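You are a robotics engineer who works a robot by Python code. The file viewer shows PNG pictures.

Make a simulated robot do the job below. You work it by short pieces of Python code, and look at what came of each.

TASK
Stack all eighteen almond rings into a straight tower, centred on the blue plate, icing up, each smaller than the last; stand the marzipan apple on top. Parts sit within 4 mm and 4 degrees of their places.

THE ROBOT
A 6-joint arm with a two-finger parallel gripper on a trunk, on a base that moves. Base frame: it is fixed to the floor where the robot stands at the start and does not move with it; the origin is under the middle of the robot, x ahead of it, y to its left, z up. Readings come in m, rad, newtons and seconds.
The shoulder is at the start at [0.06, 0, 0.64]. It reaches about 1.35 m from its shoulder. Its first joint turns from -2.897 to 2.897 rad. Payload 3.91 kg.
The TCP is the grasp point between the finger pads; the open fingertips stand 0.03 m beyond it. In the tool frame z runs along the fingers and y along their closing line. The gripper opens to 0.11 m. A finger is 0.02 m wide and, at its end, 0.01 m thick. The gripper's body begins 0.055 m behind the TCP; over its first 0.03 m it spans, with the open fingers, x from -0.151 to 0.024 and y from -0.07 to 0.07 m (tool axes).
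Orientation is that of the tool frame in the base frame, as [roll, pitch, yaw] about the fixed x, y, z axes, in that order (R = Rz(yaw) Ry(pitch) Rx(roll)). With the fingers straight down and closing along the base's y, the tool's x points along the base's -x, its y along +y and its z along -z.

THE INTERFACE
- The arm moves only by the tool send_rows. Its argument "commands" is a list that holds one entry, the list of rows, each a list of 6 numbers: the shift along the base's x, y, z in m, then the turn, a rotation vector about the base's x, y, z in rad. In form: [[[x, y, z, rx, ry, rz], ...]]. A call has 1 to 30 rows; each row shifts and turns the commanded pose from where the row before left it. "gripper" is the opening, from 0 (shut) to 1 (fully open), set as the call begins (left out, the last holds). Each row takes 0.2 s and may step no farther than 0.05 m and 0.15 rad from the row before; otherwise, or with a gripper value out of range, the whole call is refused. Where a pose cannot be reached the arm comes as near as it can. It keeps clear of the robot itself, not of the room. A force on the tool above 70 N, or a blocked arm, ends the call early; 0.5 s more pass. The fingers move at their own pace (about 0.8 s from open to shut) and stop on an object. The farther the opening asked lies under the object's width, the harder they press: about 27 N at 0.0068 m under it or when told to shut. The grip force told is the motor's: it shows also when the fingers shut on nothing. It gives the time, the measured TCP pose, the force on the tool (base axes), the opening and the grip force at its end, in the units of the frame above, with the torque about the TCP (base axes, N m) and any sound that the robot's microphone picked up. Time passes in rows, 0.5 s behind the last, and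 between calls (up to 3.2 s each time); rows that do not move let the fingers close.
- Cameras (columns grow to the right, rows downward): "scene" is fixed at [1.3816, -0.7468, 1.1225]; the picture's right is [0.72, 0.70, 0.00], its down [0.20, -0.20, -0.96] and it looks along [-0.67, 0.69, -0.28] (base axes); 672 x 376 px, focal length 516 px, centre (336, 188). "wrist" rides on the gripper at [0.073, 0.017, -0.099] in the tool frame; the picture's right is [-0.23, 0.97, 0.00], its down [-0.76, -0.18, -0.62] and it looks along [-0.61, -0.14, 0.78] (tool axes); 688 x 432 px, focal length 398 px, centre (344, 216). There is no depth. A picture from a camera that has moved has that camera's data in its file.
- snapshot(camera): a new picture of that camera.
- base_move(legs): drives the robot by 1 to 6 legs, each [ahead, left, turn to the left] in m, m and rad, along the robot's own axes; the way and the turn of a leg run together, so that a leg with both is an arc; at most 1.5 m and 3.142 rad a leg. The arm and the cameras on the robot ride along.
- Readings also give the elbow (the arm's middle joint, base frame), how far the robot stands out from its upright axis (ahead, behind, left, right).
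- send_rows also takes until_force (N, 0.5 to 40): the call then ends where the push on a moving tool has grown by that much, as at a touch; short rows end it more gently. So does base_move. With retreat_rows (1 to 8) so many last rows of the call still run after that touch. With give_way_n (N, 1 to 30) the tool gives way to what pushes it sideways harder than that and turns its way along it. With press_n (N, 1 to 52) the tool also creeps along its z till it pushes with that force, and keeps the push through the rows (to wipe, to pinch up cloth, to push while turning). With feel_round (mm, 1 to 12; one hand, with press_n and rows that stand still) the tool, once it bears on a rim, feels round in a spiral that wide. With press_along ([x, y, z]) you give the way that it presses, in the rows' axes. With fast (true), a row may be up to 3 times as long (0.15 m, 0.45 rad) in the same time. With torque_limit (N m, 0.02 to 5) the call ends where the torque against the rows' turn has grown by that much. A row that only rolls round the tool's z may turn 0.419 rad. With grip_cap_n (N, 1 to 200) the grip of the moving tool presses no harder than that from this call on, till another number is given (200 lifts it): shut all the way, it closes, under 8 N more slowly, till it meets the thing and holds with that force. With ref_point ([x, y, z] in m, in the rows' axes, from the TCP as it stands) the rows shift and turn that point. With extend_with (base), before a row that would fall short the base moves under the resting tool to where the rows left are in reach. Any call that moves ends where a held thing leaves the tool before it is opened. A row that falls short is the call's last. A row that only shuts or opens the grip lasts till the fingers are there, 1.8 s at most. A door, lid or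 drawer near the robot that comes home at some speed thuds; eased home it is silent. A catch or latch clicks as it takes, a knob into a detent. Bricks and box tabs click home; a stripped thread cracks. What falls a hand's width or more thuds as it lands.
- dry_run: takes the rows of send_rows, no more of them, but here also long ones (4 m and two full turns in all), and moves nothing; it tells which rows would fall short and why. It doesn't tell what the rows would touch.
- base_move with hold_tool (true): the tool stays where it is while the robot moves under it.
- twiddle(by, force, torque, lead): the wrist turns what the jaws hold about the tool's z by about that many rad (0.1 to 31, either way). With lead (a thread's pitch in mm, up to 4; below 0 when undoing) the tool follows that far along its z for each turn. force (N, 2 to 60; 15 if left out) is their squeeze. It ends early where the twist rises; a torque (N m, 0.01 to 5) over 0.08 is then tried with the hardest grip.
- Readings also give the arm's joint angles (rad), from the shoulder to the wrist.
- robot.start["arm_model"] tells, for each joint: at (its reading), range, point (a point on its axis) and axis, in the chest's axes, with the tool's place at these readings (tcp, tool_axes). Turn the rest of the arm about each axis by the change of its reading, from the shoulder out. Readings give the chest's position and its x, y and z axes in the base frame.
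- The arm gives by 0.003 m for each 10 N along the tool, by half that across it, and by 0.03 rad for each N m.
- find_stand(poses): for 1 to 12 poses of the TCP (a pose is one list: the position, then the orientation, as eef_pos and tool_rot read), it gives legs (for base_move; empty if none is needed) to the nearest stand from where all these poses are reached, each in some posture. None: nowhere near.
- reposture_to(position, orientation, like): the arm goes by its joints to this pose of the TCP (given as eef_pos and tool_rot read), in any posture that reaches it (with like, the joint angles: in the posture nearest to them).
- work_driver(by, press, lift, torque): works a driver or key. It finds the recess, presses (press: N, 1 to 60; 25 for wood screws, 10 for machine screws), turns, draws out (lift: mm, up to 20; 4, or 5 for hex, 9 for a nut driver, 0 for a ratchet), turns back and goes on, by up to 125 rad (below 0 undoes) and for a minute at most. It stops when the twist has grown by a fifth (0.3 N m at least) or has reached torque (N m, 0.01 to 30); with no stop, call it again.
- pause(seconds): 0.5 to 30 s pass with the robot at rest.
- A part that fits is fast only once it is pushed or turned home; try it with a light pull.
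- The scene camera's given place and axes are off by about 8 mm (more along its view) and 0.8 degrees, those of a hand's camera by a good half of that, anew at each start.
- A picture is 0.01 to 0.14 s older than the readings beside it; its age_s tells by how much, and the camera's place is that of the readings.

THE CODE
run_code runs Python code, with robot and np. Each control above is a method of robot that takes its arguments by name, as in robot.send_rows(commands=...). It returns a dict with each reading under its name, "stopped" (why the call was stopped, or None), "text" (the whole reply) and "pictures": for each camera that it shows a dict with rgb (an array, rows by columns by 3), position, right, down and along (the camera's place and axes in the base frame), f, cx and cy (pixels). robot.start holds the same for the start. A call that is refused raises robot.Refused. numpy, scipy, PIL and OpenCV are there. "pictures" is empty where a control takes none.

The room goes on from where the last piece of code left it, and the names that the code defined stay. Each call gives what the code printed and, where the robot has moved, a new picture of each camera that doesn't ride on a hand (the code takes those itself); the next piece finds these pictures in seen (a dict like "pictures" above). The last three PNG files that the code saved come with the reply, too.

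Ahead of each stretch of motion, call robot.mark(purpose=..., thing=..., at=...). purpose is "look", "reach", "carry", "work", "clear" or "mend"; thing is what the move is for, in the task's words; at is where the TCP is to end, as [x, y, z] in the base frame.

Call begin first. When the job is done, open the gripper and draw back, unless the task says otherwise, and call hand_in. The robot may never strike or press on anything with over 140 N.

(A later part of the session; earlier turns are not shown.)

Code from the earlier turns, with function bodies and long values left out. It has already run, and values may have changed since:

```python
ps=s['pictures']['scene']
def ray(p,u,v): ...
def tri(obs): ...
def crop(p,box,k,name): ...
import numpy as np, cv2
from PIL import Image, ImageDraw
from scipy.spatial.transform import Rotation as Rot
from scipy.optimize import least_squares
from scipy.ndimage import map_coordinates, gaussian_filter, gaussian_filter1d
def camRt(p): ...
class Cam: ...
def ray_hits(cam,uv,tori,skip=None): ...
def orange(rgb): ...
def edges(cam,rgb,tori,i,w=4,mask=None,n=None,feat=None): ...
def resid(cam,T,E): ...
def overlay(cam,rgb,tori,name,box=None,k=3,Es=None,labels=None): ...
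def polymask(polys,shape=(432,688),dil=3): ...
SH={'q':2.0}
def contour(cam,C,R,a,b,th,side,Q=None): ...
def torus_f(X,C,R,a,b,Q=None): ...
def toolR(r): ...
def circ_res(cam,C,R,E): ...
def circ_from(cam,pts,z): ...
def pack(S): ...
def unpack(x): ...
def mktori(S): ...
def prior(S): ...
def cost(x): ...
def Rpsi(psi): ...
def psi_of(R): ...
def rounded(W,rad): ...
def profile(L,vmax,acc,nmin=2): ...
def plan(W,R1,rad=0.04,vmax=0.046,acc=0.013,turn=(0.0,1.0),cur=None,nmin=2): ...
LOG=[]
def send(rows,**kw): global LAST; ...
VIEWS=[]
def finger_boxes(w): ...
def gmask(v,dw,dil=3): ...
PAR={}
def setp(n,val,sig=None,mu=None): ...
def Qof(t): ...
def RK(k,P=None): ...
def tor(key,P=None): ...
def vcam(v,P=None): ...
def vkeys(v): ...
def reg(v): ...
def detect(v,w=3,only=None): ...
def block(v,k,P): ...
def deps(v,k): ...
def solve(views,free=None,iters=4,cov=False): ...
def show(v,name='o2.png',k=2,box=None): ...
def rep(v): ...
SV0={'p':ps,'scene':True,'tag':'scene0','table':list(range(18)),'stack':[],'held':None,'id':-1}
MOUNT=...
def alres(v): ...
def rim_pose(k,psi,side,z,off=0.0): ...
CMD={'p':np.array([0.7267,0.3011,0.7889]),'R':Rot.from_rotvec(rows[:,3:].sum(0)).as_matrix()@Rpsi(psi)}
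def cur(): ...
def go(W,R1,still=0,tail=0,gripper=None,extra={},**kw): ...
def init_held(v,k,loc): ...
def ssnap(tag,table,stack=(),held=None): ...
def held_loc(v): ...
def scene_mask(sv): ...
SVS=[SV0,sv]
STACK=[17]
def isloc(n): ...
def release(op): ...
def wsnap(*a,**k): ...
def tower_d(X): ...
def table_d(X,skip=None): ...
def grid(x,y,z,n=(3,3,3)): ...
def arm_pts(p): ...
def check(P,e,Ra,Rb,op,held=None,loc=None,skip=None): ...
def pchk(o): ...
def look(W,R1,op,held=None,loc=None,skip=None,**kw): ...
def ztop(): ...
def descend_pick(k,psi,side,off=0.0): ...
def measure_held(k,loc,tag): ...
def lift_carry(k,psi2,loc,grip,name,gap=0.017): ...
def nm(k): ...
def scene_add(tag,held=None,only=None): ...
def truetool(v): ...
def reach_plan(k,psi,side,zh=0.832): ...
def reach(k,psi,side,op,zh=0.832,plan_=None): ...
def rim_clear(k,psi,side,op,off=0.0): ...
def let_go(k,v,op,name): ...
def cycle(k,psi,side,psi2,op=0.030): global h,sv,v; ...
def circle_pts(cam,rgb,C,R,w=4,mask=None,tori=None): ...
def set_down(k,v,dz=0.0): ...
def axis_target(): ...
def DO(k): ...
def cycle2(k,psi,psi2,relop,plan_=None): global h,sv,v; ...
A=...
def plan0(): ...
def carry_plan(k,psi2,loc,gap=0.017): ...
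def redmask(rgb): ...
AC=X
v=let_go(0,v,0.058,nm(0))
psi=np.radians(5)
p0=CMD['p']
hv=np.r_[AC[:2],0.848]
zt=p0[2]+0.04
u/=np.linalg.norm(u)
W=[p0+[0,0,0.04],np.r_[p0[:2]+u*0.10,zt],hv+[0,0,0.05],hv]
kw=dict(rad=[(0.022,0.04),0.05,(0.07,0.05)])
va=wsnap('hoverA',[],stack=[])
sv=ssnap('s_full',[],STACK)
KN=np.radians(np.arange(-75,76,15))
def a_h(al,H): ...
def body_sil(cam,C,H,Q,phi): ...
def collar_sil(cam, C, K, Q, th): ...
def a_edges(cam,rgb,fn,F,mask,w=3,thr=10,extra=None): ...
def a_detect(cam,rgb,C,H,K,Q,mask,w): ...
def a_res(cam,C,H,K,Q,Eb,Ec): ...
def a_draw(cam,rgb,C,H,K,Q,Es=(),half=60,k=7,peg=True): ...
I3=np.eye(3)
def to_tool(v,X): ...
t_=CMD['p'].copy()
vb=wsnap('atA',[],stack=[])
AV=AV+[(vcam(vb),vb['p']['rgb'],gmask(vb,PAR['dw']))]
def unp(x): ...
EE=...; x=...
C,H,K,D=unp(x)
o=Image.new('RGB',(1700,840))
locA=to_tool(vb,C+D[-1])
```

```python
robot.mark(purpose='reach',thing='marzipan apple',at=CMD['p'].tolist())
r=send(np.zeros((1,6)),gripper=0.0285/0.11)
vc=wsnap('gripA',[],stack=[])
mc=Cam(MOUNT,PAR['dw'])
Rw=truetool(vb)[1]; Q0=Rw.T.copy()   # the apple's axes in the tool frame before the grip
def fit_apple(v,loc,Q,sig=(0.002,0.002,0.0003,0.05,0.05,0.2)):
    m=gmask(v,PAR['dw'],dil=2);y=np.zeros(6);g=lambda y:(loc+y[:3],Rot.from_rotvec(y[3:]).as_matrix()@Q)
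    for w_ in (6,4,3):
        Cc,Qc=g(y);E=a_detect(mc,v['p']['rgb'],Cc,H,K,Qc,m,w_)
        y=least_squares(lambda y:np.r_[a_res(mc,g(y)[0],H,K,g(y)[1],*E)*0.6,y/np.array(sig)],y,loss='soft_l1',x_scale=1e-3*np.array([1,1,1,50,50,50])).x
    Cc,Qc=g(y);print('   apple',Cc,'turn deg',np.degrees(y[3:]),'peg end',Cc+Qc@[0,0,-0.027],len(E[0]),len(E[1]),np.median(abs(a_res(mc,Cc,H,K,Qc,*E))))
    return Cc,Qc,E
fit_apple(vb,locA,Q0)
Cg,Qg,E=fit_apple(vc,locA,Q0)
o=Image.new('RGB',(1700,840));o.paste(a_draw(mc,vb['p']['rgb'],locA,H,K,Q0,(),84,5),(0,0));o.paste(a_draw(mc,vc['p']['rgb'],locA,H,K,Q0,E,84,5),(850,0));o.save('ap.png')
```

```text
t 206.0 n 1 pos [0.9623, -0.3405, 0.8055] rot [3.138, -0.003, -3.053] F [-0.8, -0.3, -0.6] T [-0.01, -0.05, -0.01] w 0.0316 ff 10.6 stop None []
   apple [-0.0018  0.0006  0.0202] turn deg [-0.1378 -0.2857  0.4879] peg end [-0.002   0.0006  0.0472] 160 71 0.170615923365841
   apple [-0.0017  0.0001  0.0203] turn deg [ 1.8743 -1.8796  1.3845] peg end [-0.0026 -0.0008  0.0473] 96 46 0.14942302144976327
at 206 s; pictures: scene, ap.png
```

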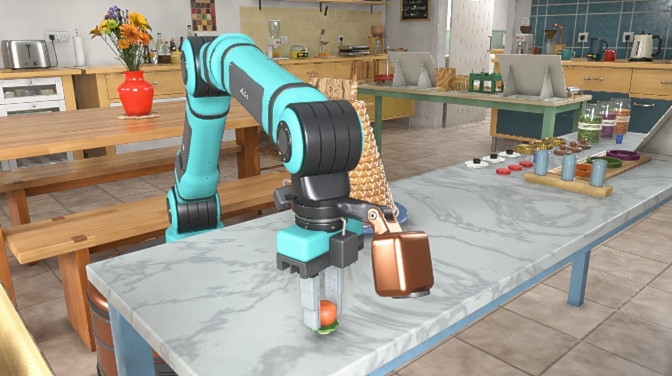

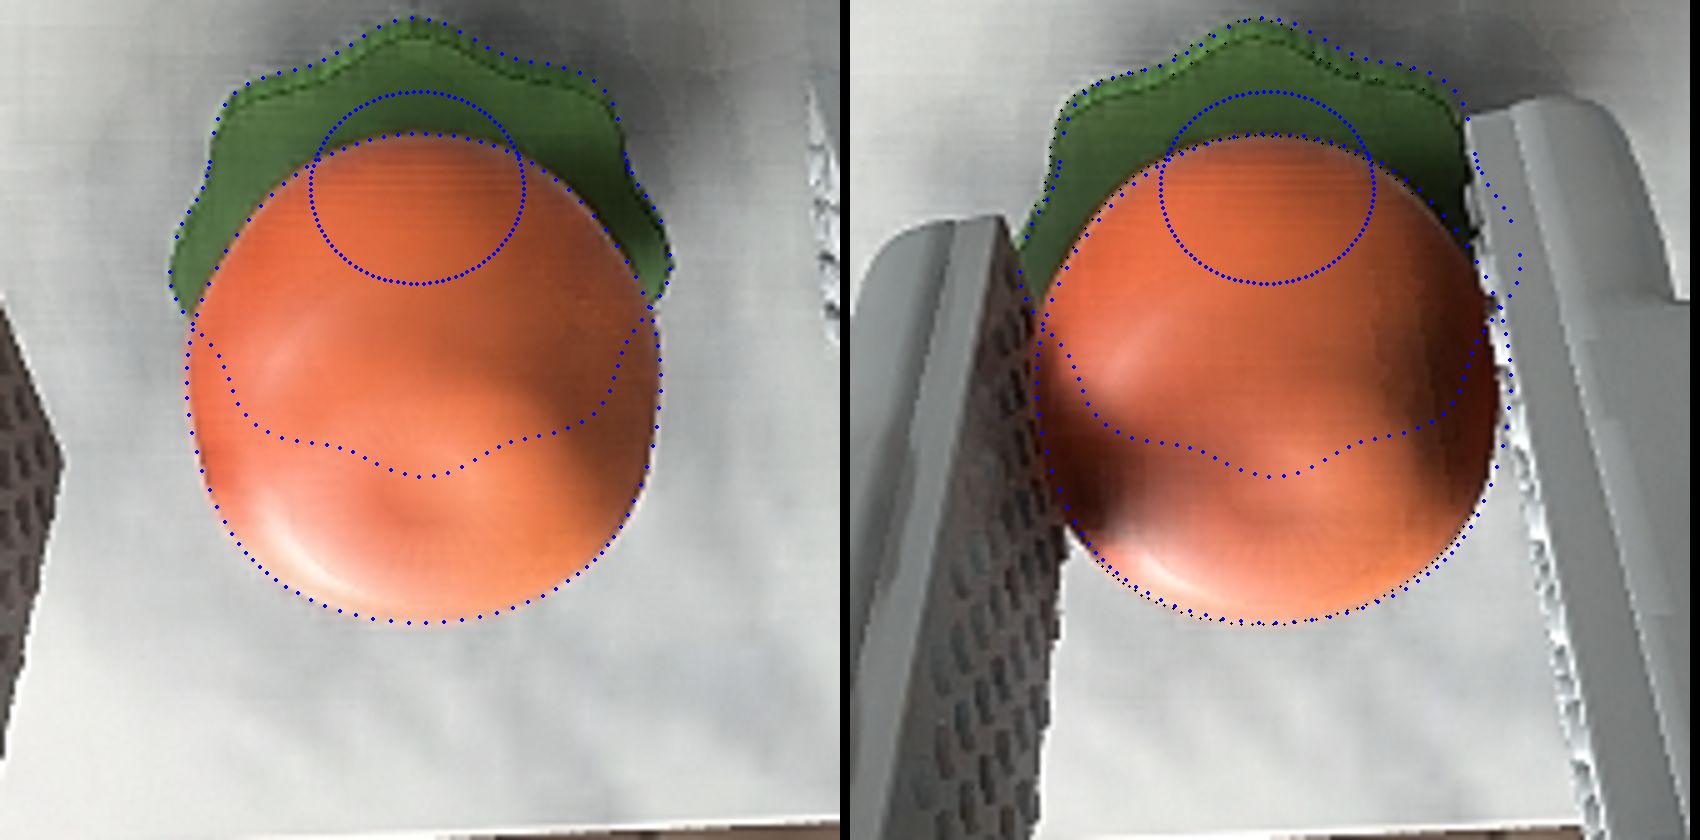

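```python
APPLE=None
p0=CMD['p'];hp=np.array([0.6977,-0.0003,1.0575]);zt=1.078;u=(p0-hp)[:2];u/=np.linalg.norm(u)
W=[p0+[0,0,0.06],np.r_[hp[:2]+u*0.11,zt],np.r_[hp[:2],zt],hp];kw=dict(rad=[(0.03,0.06),0.055,(0.055,0.02)])
rows,P,e=plan(W,CMD['R'],cur=cur(),**kw);o=check(P,e,CMD['R'],CMD['R'],0.032);pchk(o)
Pd=np.stack([np.interp(np.arange(0,len(P)-1.001,.1),np.arange(len(P)),P[:,j]) for j in range(3)],1)
print('apple/tower',(tower_d(Pd-[0,0,0.041])-0.018).min(),tower_d(Pd-[0,0,0.0495]).min())
assert o['body/tower'].min()>0.03 and o['arm/tower'].min()>0.03 and tower_d(Pd-[0,0,0.0495]).min()>0.008
robot.mark(purpose='carry',thing='marzipan apple',at=[0.6977,-0.0003,1.0376])
r=go(W,CMD['R'],**kw)
vd=wsnap('hpA',[],stack=STACK)
Cg,Qg,E=fit_apple(vd,Cg,Q0,sig=(0.002,0.002,0.0003,0.01,0.01,0.2))
sv=ssnap('s_hpA',[],STACK)
Image.fromarray(vd['p']['rgb']).crop((220,20,470,260)).resize((1000,960),Image.BICUBIC).save('o2.png')
Image.fromarray(sv['p']['rgb']).crop((320,62,384,126)).resize((1024,1024),Image.BICUBIC).save('o1.png')
```

```text
clear {'fing/tower': (28, 16.0)}
apple/tower 0.0005505875683790191 0.010050587568378844
t 210.1 n 16 pos [0.6979, -0.0003, 1.057] rot [3.138, -0.003, -3.053] F [-0.6, 0.6, 0.2] T [-0.01, 0.0, 0.02] w 0.0316 ff 10.2 stop None []
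   err mm [ 0.2  0.  -0.5] mrad [3.3153 3.3039 1.3208]
   apple [-0.0019  0.0001  0.0204] turn deg [ 0.1199 -2.1195 -7.1597] peg end [-0.0029  0.      0.0474] 95 38 0.27523216684095714
at 210 s; pictures: scene, o2.png, o1.png
```

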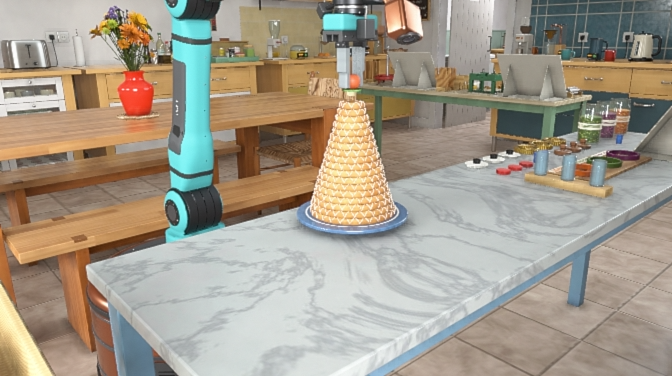

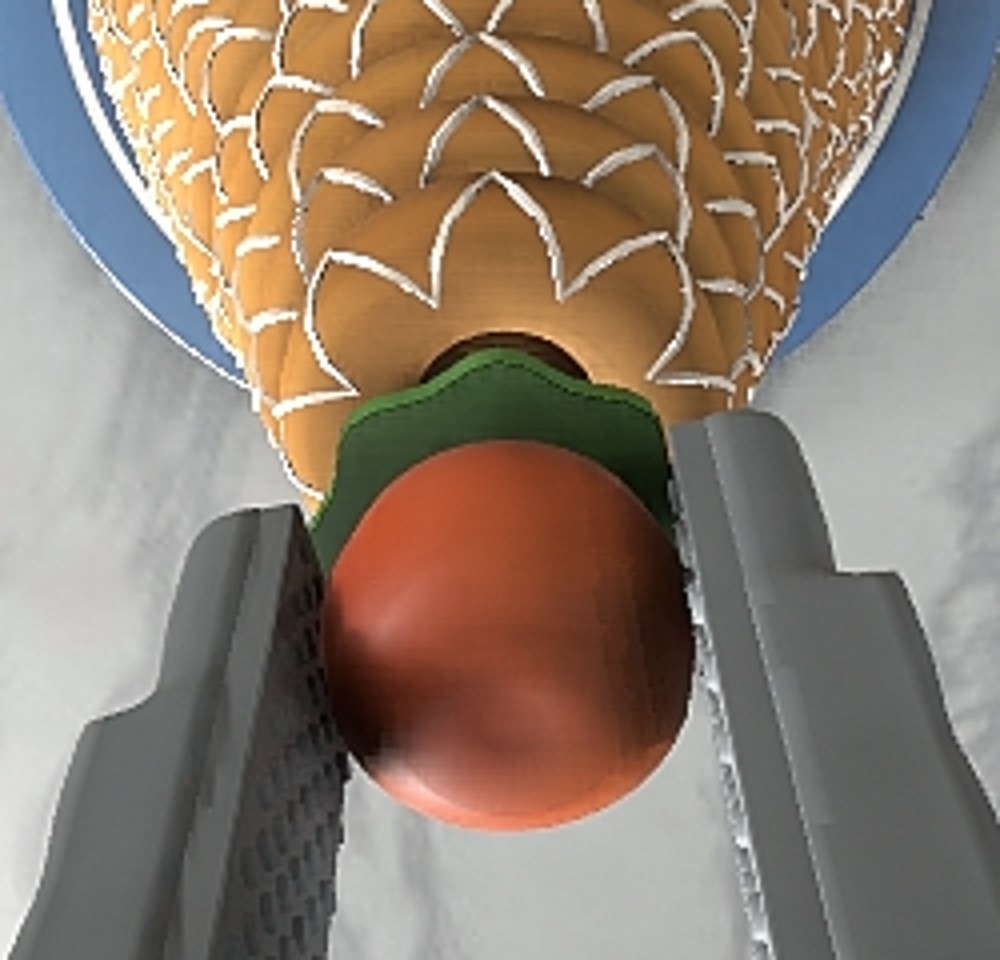

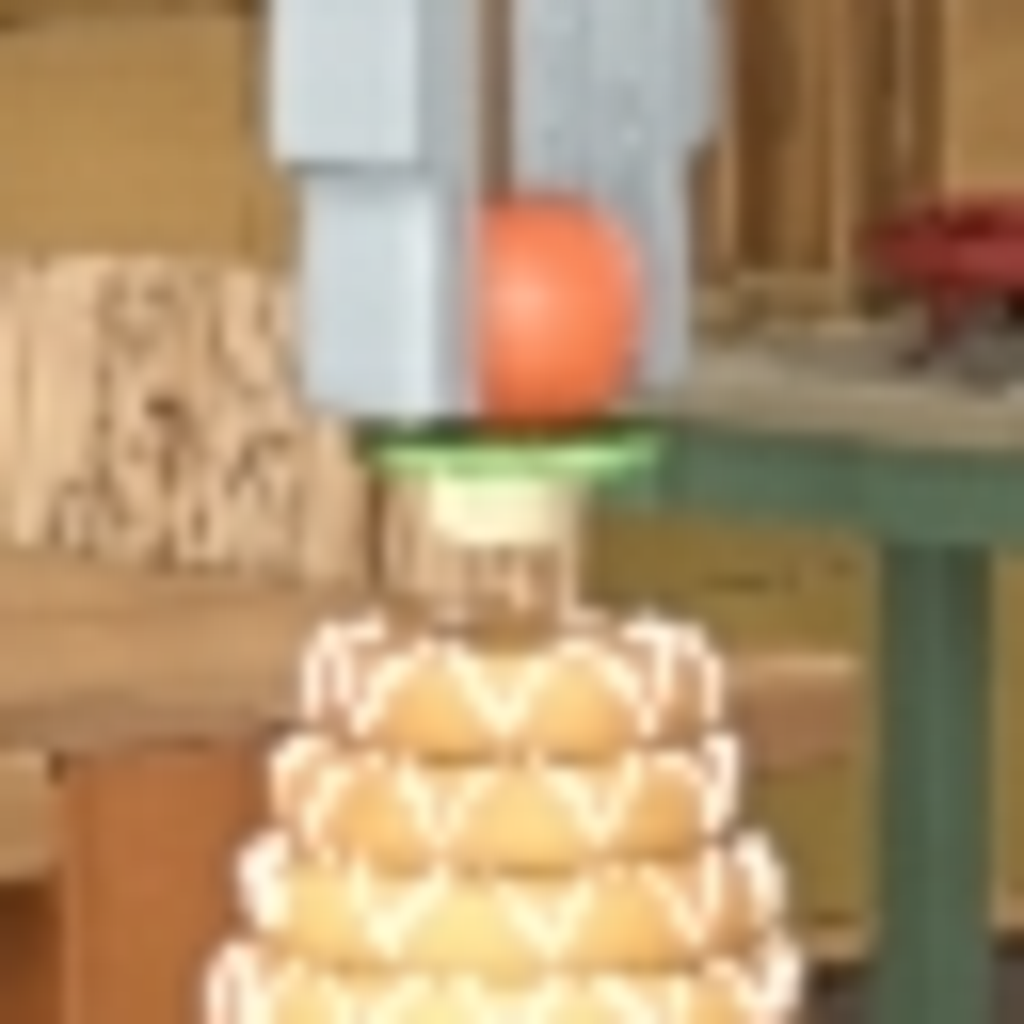

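```python
v0=[x for x in VIEWS if x['tag']=='set0b'][0]; l0,ax0=held_loc(v0); l0=np.array([-0.0018,0.0,0.0273])
u0=np.array([(498,560),(657,555),(403,662),(763,648),(573,398),(372,492),(785,470)])/4+[200,0]-0.5
u1=np.array([(436,304),(561,297),(356,393),(650,378),(493,172),(329,253),(668,235)])/4+[220,20]-0.5
sh=PAR['shape'];SH['q']=sh[4];L=[]
for u in u0:
    d=mc.ray(u[0],u[1]);X=mc.t+np.arange(0.11,0.18,0.00005)[:,None]*d;f_=torus_f(X,l0,RK(0),sh[2]+0.0006,sh[3]+0.0006)
    L.append(X[np.argmax(f_<1)] if (f_<1).any() else X[f_.argmin()])
L=np.array(L);print(np.c_[np.hypot(*(L-l0)[:,:2].T),(L-l0)[:,2]]*1000)
for sz in (0.01,0.0005):
    r_=least_squares(lambda t:np.r_[(mc.proj(L+t)-u1).ravel()/0.5,(t[2]-0.0382)/sz],[0,0,0.038],x_scale=1e-3)
    print('ring 0 in tool',l0+r_.x,'res',r_.fun.round(1))
print('apple in tool',Cg)
im=a_draw(mc,vd['p']['rgb'],Cg,H,K,Q0,E,84,5);im.save('ap.png')
```

```text
[[16.5319 -7.0239]
 [16.2361 -7.0099]
 [16.4447 -7.034 ]
 [16.1371 -7.0501]
 [24.8919  1.5989]
 [24.8959  0.3805]
 [24.8837  1.5773]]
ring 0 in tool [-0.0022  0.0002  0.0654] res [-1.2 -0.6  0.7  0.7 -0.2 -0.3 -0.3  1.1  0.7  0.   0.8 -0.5 -0.4 -0.4 -0. ]
ring 0 in tool [-0.0023  0.0002  0.0655] res [-1.2 -0.6  0.7  0.7 -0.2 -0.3 -0.3  1.1  0.7  0.   0.8 -0.5 -0.5 -0.4 -0. ]
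apple in tool [-0.0019  0.0001  0.0204]
at 210 s; pictures: ap.png
```

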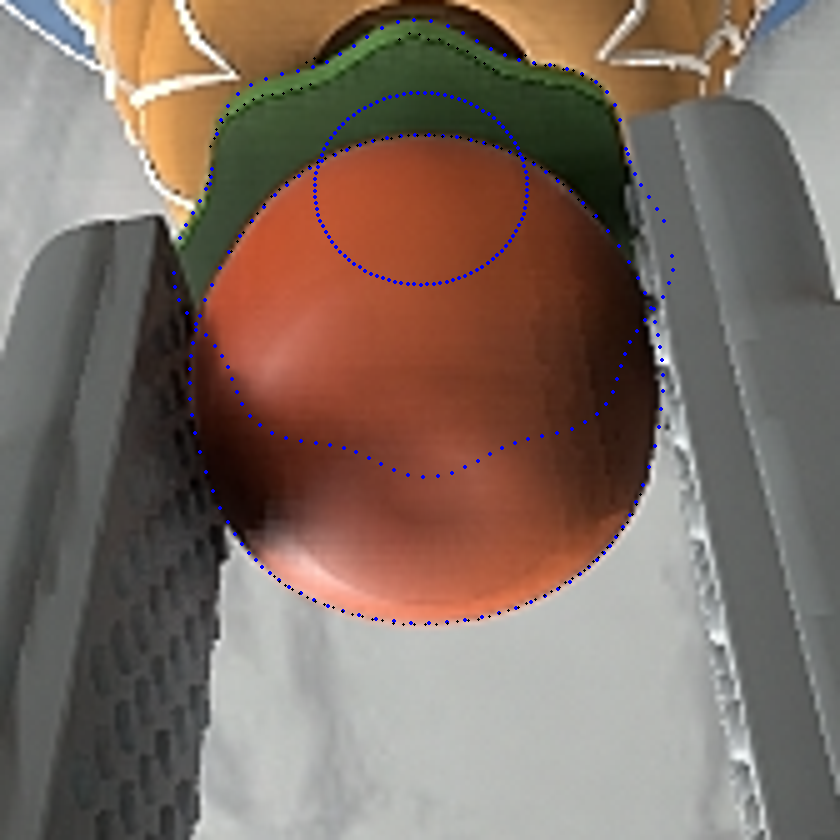

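```python
st=np.array([3,4.5,4,3,2.5,2,1.2,0.6])/1000
rows=np.zeros((len(st),6));rows[:,2]=-st;rows[0,0]=0.0003
r=send(rows,until_force=3.0); print(r['text'])
CMD['p']=CMD['p']+rows[:,:3].sum(0) if r['stopped'] is None else np.array(r['eef_pos'])
ve=wsnap('setA',[],stack=STACK)
sv=ssnap('s_setA',[],STACK)
a_draw(mc,ve['p']['rgb'],Cg,H,K,Q0,(),100,5).save('o2.png')
Image.fromarray(sv['p']['rgb']).crop((320,62,384,126)).resize((1024,1024),Image.BICUBIC).save('o1.png')
```

```text
t 212.1 n 8 pos [0.6973, -0.0011, 1.0378] rot [3.138, -0.003, -3.054] F [0.9, 0.3, 1.0] T [-0.01, -0.01, 0.0] w 0.0316 ff 10.4 stop None []
time: 212.1
eef_pos: [0.6973, -0.0011, 1.0378]
tool_rot: [3.138, -0.003, -3.054]
force: [0.9, 0.3, 1.0]
wrist_torque: [-0.01, -0.01, 0.0]
gripper_width: 0.0316
finger_force: 10.4
joint angles: [0.002, 0.066, 0.0, 1.559, 0.002, 1.517, -0.091]
elbow: [0.1452, -0.0035, 1.2302]
joints allow a turn about the tool's z of: [2.967, -2.793]
robot x, y, heading: [0.0027, 0.002, 0.001]
stands out: [0.855, 0.305, 0.305, 0.305]
chest position: [0.0621, 0.0, 0.6399]
chest axes: [[1.0, 0.0, -0.0033], [0.0, 1.0, 0.0], [0.0033, 0.0, 1.0]]
at 212 s; pictures: scene, o2.png, o1.png
```

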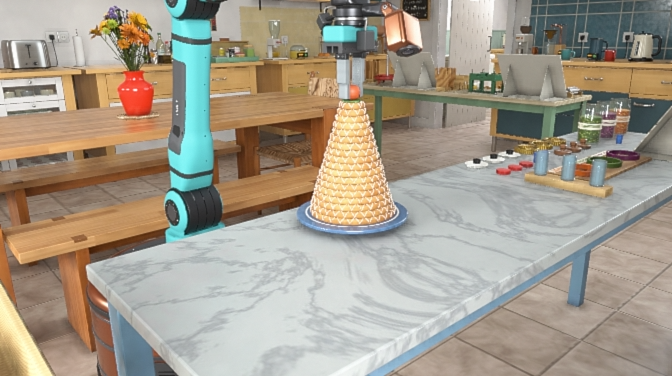

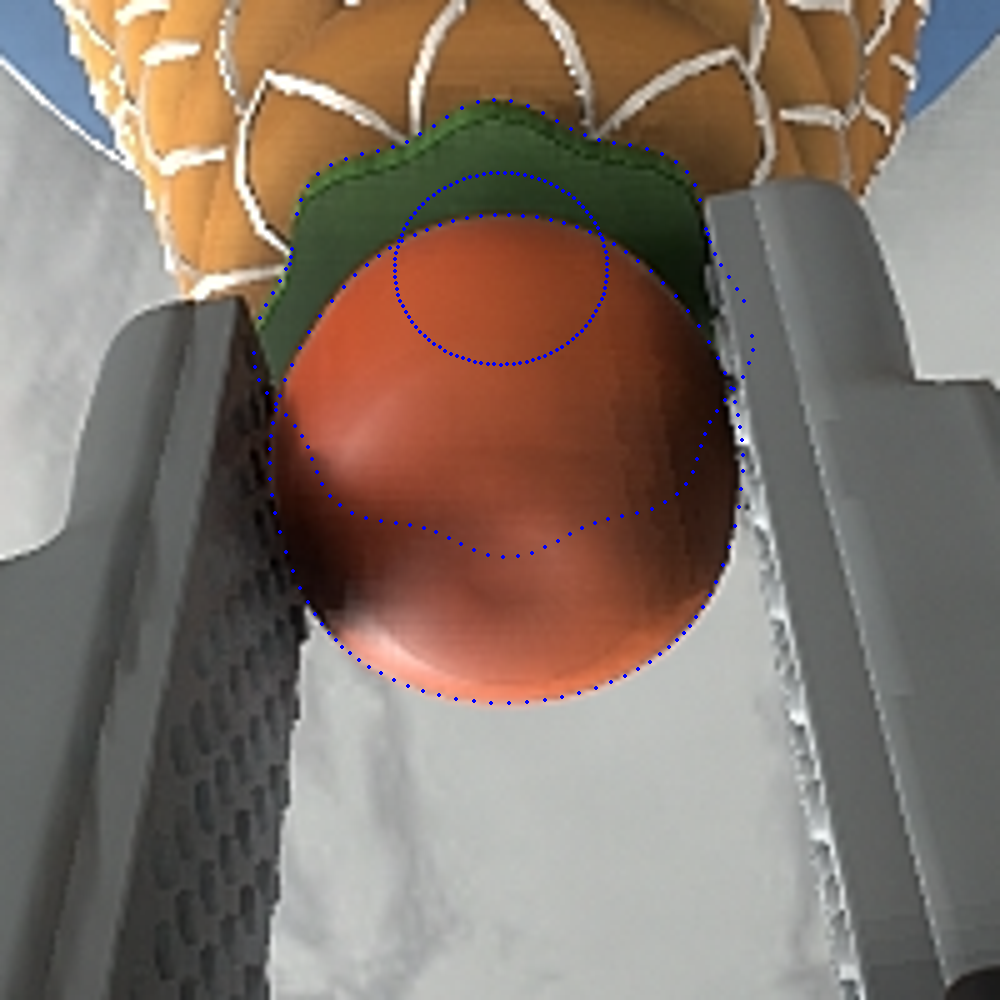

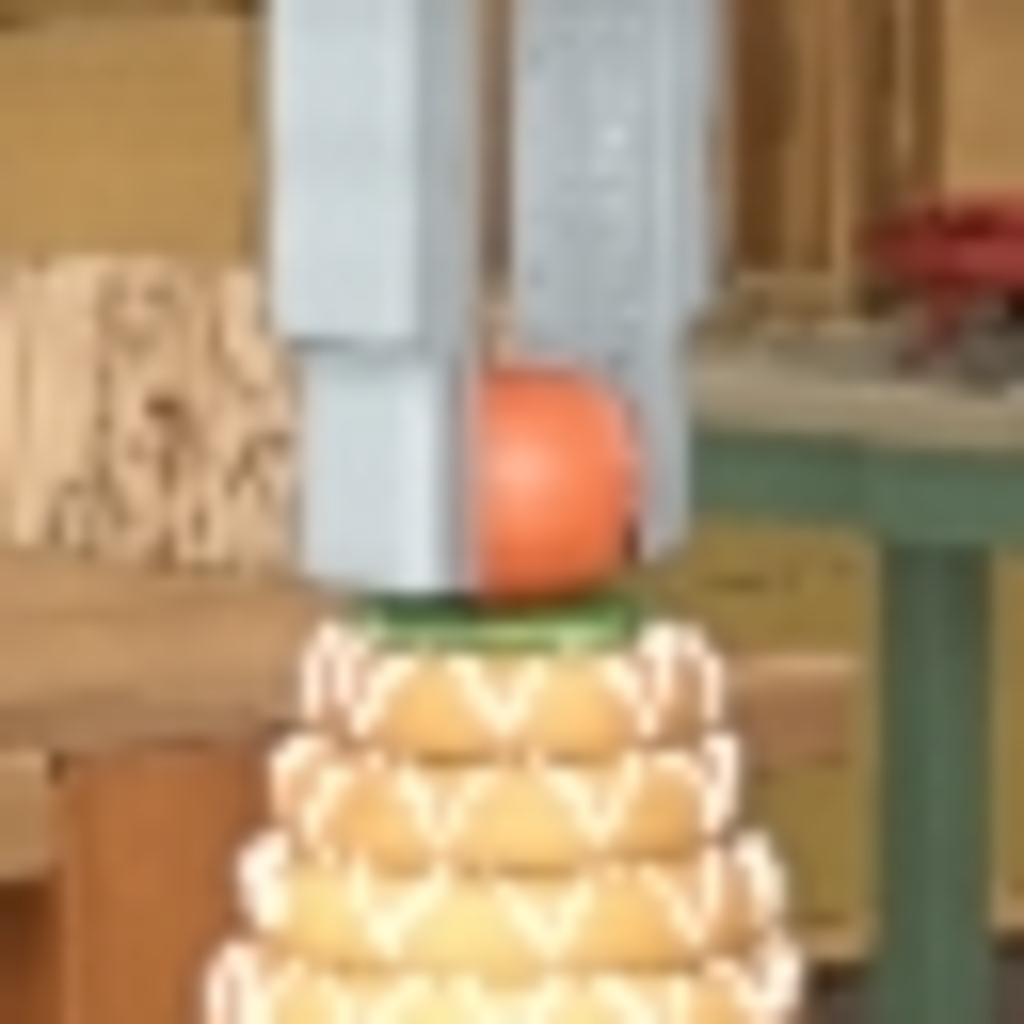

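```python
end=np.array([0.58,0.0,1.15])
robot.mark(purpose='clear',thing='marzipan apple',at=end.tolist())
r=go([CMD['p']+[0,0,0.075],end],CMD['R'],still=3,gripper=0.11,rad=[(0.035,0.05)],vmax=0.04,acc=0.011)
vf=wsnap('final',[],stack=STACK)
sv=ssnap('s_final',[],STACK)
Image.fromarray(vf['p']['rgb']).resize((1376,864),Image.BICUBIC).save('o2.png')
Image.fromarray(sv['p']['rgb']).crop((280,70,430,245)).resize((1050,1225),Image.BICUBIC).save('o1.png')
```

```text
t 215.4 n 12 pos [0.5796, 0.0014, 1.1517] rot [3.138, -0.003, -3.054] F [0.0, -1.2, -0.2] T [0.02, 0.01, -0.03] w 0.1099 ff 0.0 stop None []
   err mm [-0.4  1.4  1.7] mrad [3.317  3.3022 0.3208]
at 215 s; pictures: scene, o2.png, o1.png
```

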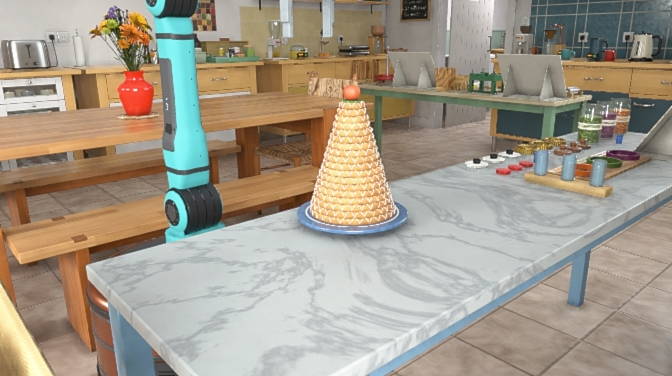

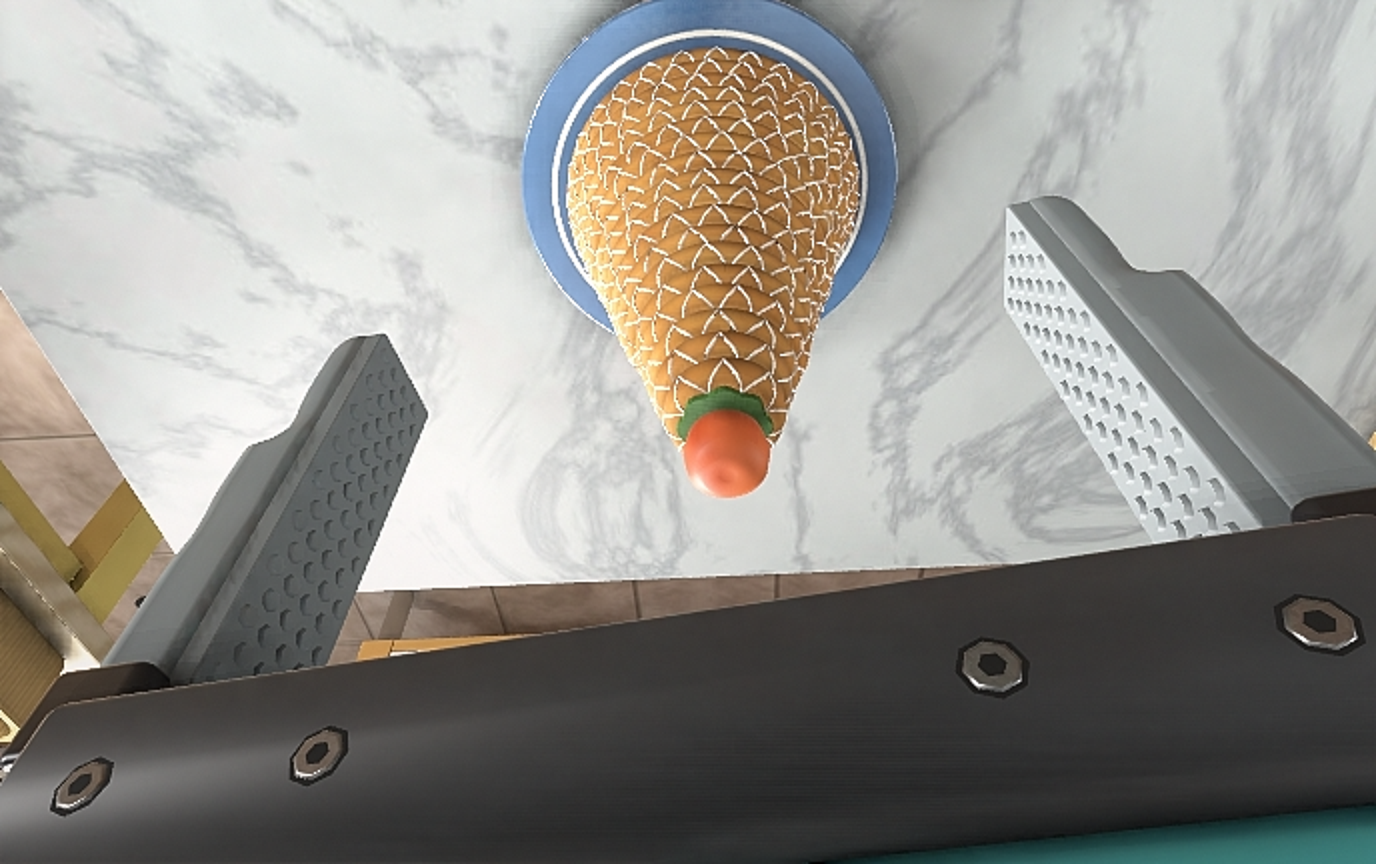

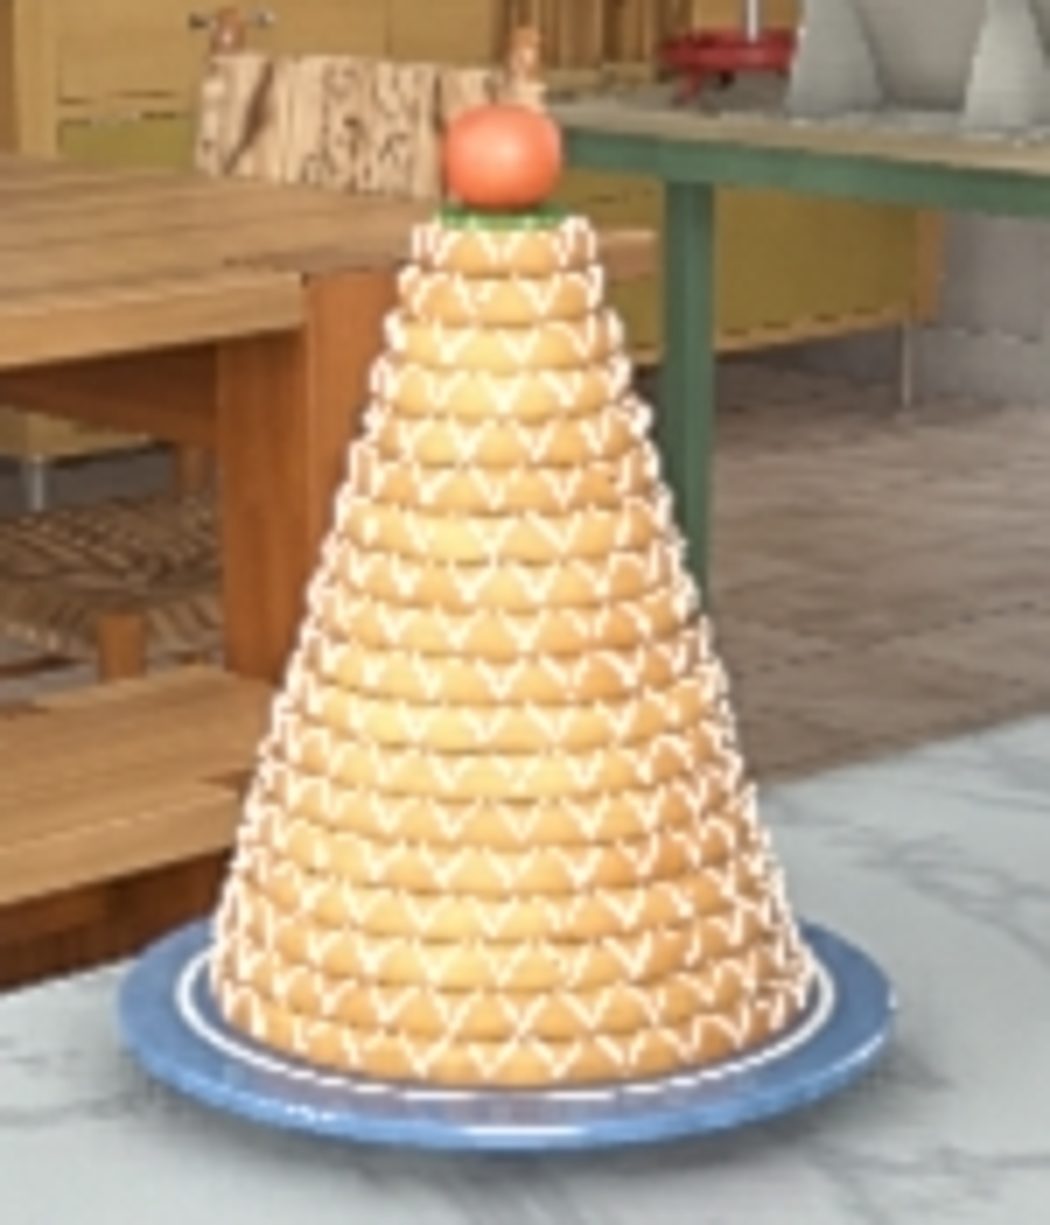

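```python
for w_ in (4,3):
    detect(vf,w_); solve([vf],free=isloc,iters=2)
sv['mask']=None; detect(sv,2,only=[('s',17),'pl'])
sd=solve(SVS+[sv]+[x for x in VIEWS if x.get('E')],iters=2); rep(vf)
print('plate',PAR['pl'])
for k in STACK:
    s_=PAR[('s',k)]; print(18-k,'off mm',((s_[:2]-PAR['pl'][:2])*1000).round(1),'z',round(s_[2],4),'tilt deg',round(np.degrees(np.hypot(*s_[3:])),2))
Cn=np.r_[PAR['pl'][:2],0.9982+0.0173]; cams=[(vcam(vf),vf['p']['rgb']),(vcam(sv),sv['p']['rgb'])]
for w_ in (4,2):
    EE=[a_detect(c,rgb,Cn,H,K,I3,None,w_)[0] for c,rgb in cams]
    Cn=least_squares(lambda X:np.concatenate([a_res(c,X,H,K,I3,E_,np.zeros((0,7))) for (c,_),E_ in zip(cams,EE)]),Cn,loss='soft_l1',f_scale=0.5,x_scale=1e-3).x
print('apple',Cn,'off mm',(Cn[:2]-PAR['pl'][:2])*1000)
a=Image.fromarray(ps['rgb']).crop((440,80,672,220)).resize((928,560),Image.BICUBIC);b=Image.fromarray(sv['p']['rgb']).crop((440,80,672,220)).resize((928,560),Image.BICUBIC)
o=Image.new('RGB',(1856,560));o.paste(a,(0,0));o.paste(b,(928,0));o.save('cmp.png')
print('max force',max(np.linalg.norm(l['force']) for l in LOG),[l['stopped'] for l in LOG if l['stopped']],[l['text'] for l in LOG if 'thud' in l['text'] or 'sound' in l['text'] or 'crack' in l['text']])
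```

```text
final slack [-0.1722  0.5786 -0.1933 -0.4188 -0.31   -0.1143] {'s17': (106, 0.28), 's16': (15, 0.59), 's15': (10, 0.4), 's14': (9, 0.52), 's13': (10, 0.83), 's12': (11, 0.66), 's11': (10, 0.35), 's10': (13, 0.45), 's9': (14, 0.42), 's8': (10, 0.46), 's7': (17, 0.35), 's6': (16, 0.41), 's5': (11, 0.3), 's4': (15, 0.42), 's3': (11, 0.34), 's2': (13, 0.44), 's1': (9, 0.2), 's0': (17, 0.35), 'pl': (154, 0.05)}
plate [ 0.6994 -0.0001  0.7741  0.0947]
1 off mm [0.4 1.7] z 0.7791 tilt deg 0.06
2 off mm [-0.5  0.3] z 0.7917 tilt deg 0.02
3 off mm [-0.6  0.3] z 0.8042 tilt deg 0.0
4 off mm [-0.9  0.2] z 0.8168 tilt deg 0.09
5 off mm [-1.4 -0.1] z 0.8293 tilt deg 0.12
6 off mm [-0.9 -0.4] z 0.842 tilt deg 0.17
7 off mm [-1.2 -0.6] z 0.8544 tilt deg 0.08
8 off mm [-0.3  0.5] z 0.867 tilt deg 0.21
9 off mm [ 0.3 -0.2] z 0.8796 tilt deg 0.17
10 off mm [-0.8 -0.1] z 0.892 tilt deg 0.21
11 off mm [ 0.4 -0.7] z 0.9044 tilt deg 0.14
12 off mm [ 0.4 -0.6] z 0.9169 tilt deg 0.28
13 off mm [-0.5 -0.1] z 0.9293 tilt deg 0.21
14 off mm [0.4 1. ] z 0.9419 tilt deg 0.16
15 off mm [-0.7  0.1] z 0.9546 tilt deg 0.19
16 off mm [ 0.4 -0.5] z 0.9667 tilt deg 0.1
17 off mm [-0.9 -0.5] z 0.9796 tilt deg 0.1
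18 off mm [-0.5 -0.3] z 0.9918 tilt deg 0.01
apple [ 0.6988 -0.001   1.0166] off mm [-0.5889 -0.9313]
max force 3.1128764832546763 [] []
at 215 s; pictures: cmp.png
```

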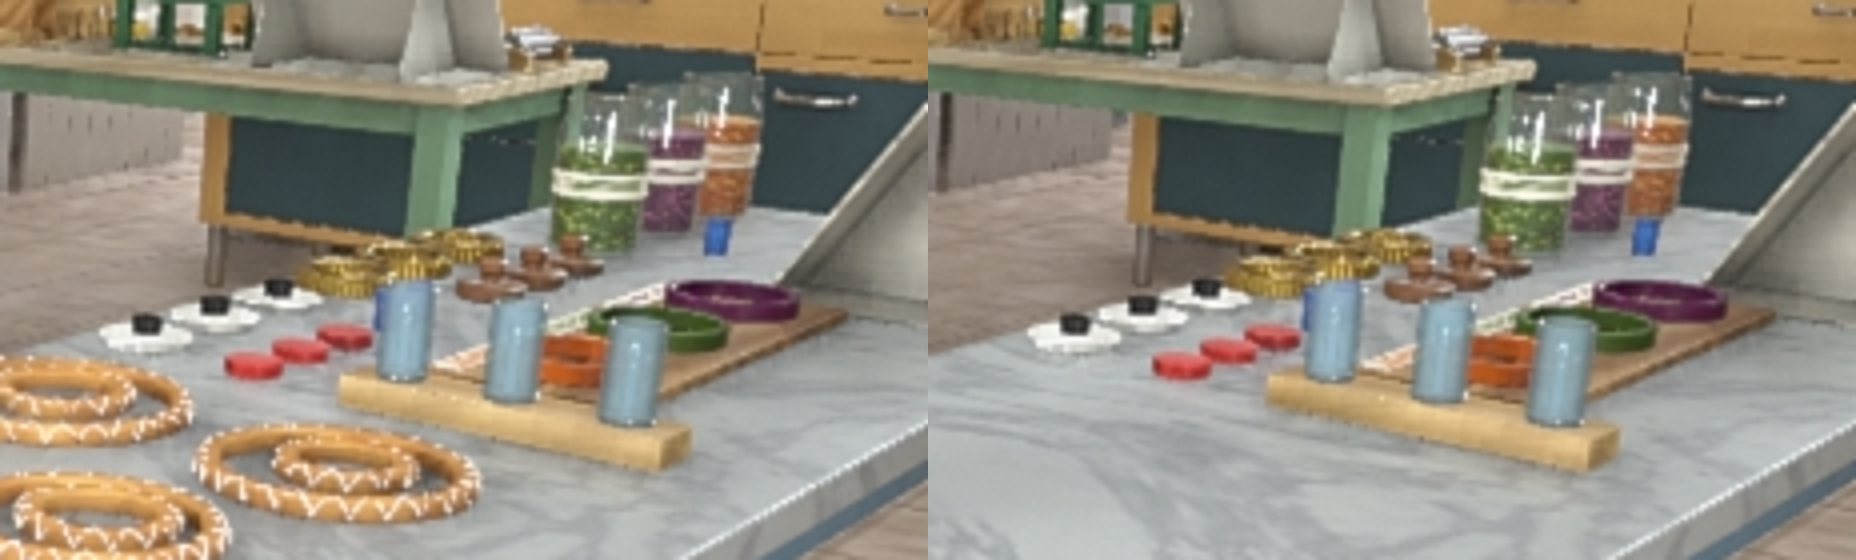

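Request:
hand_in()

```text
Handed in.
```

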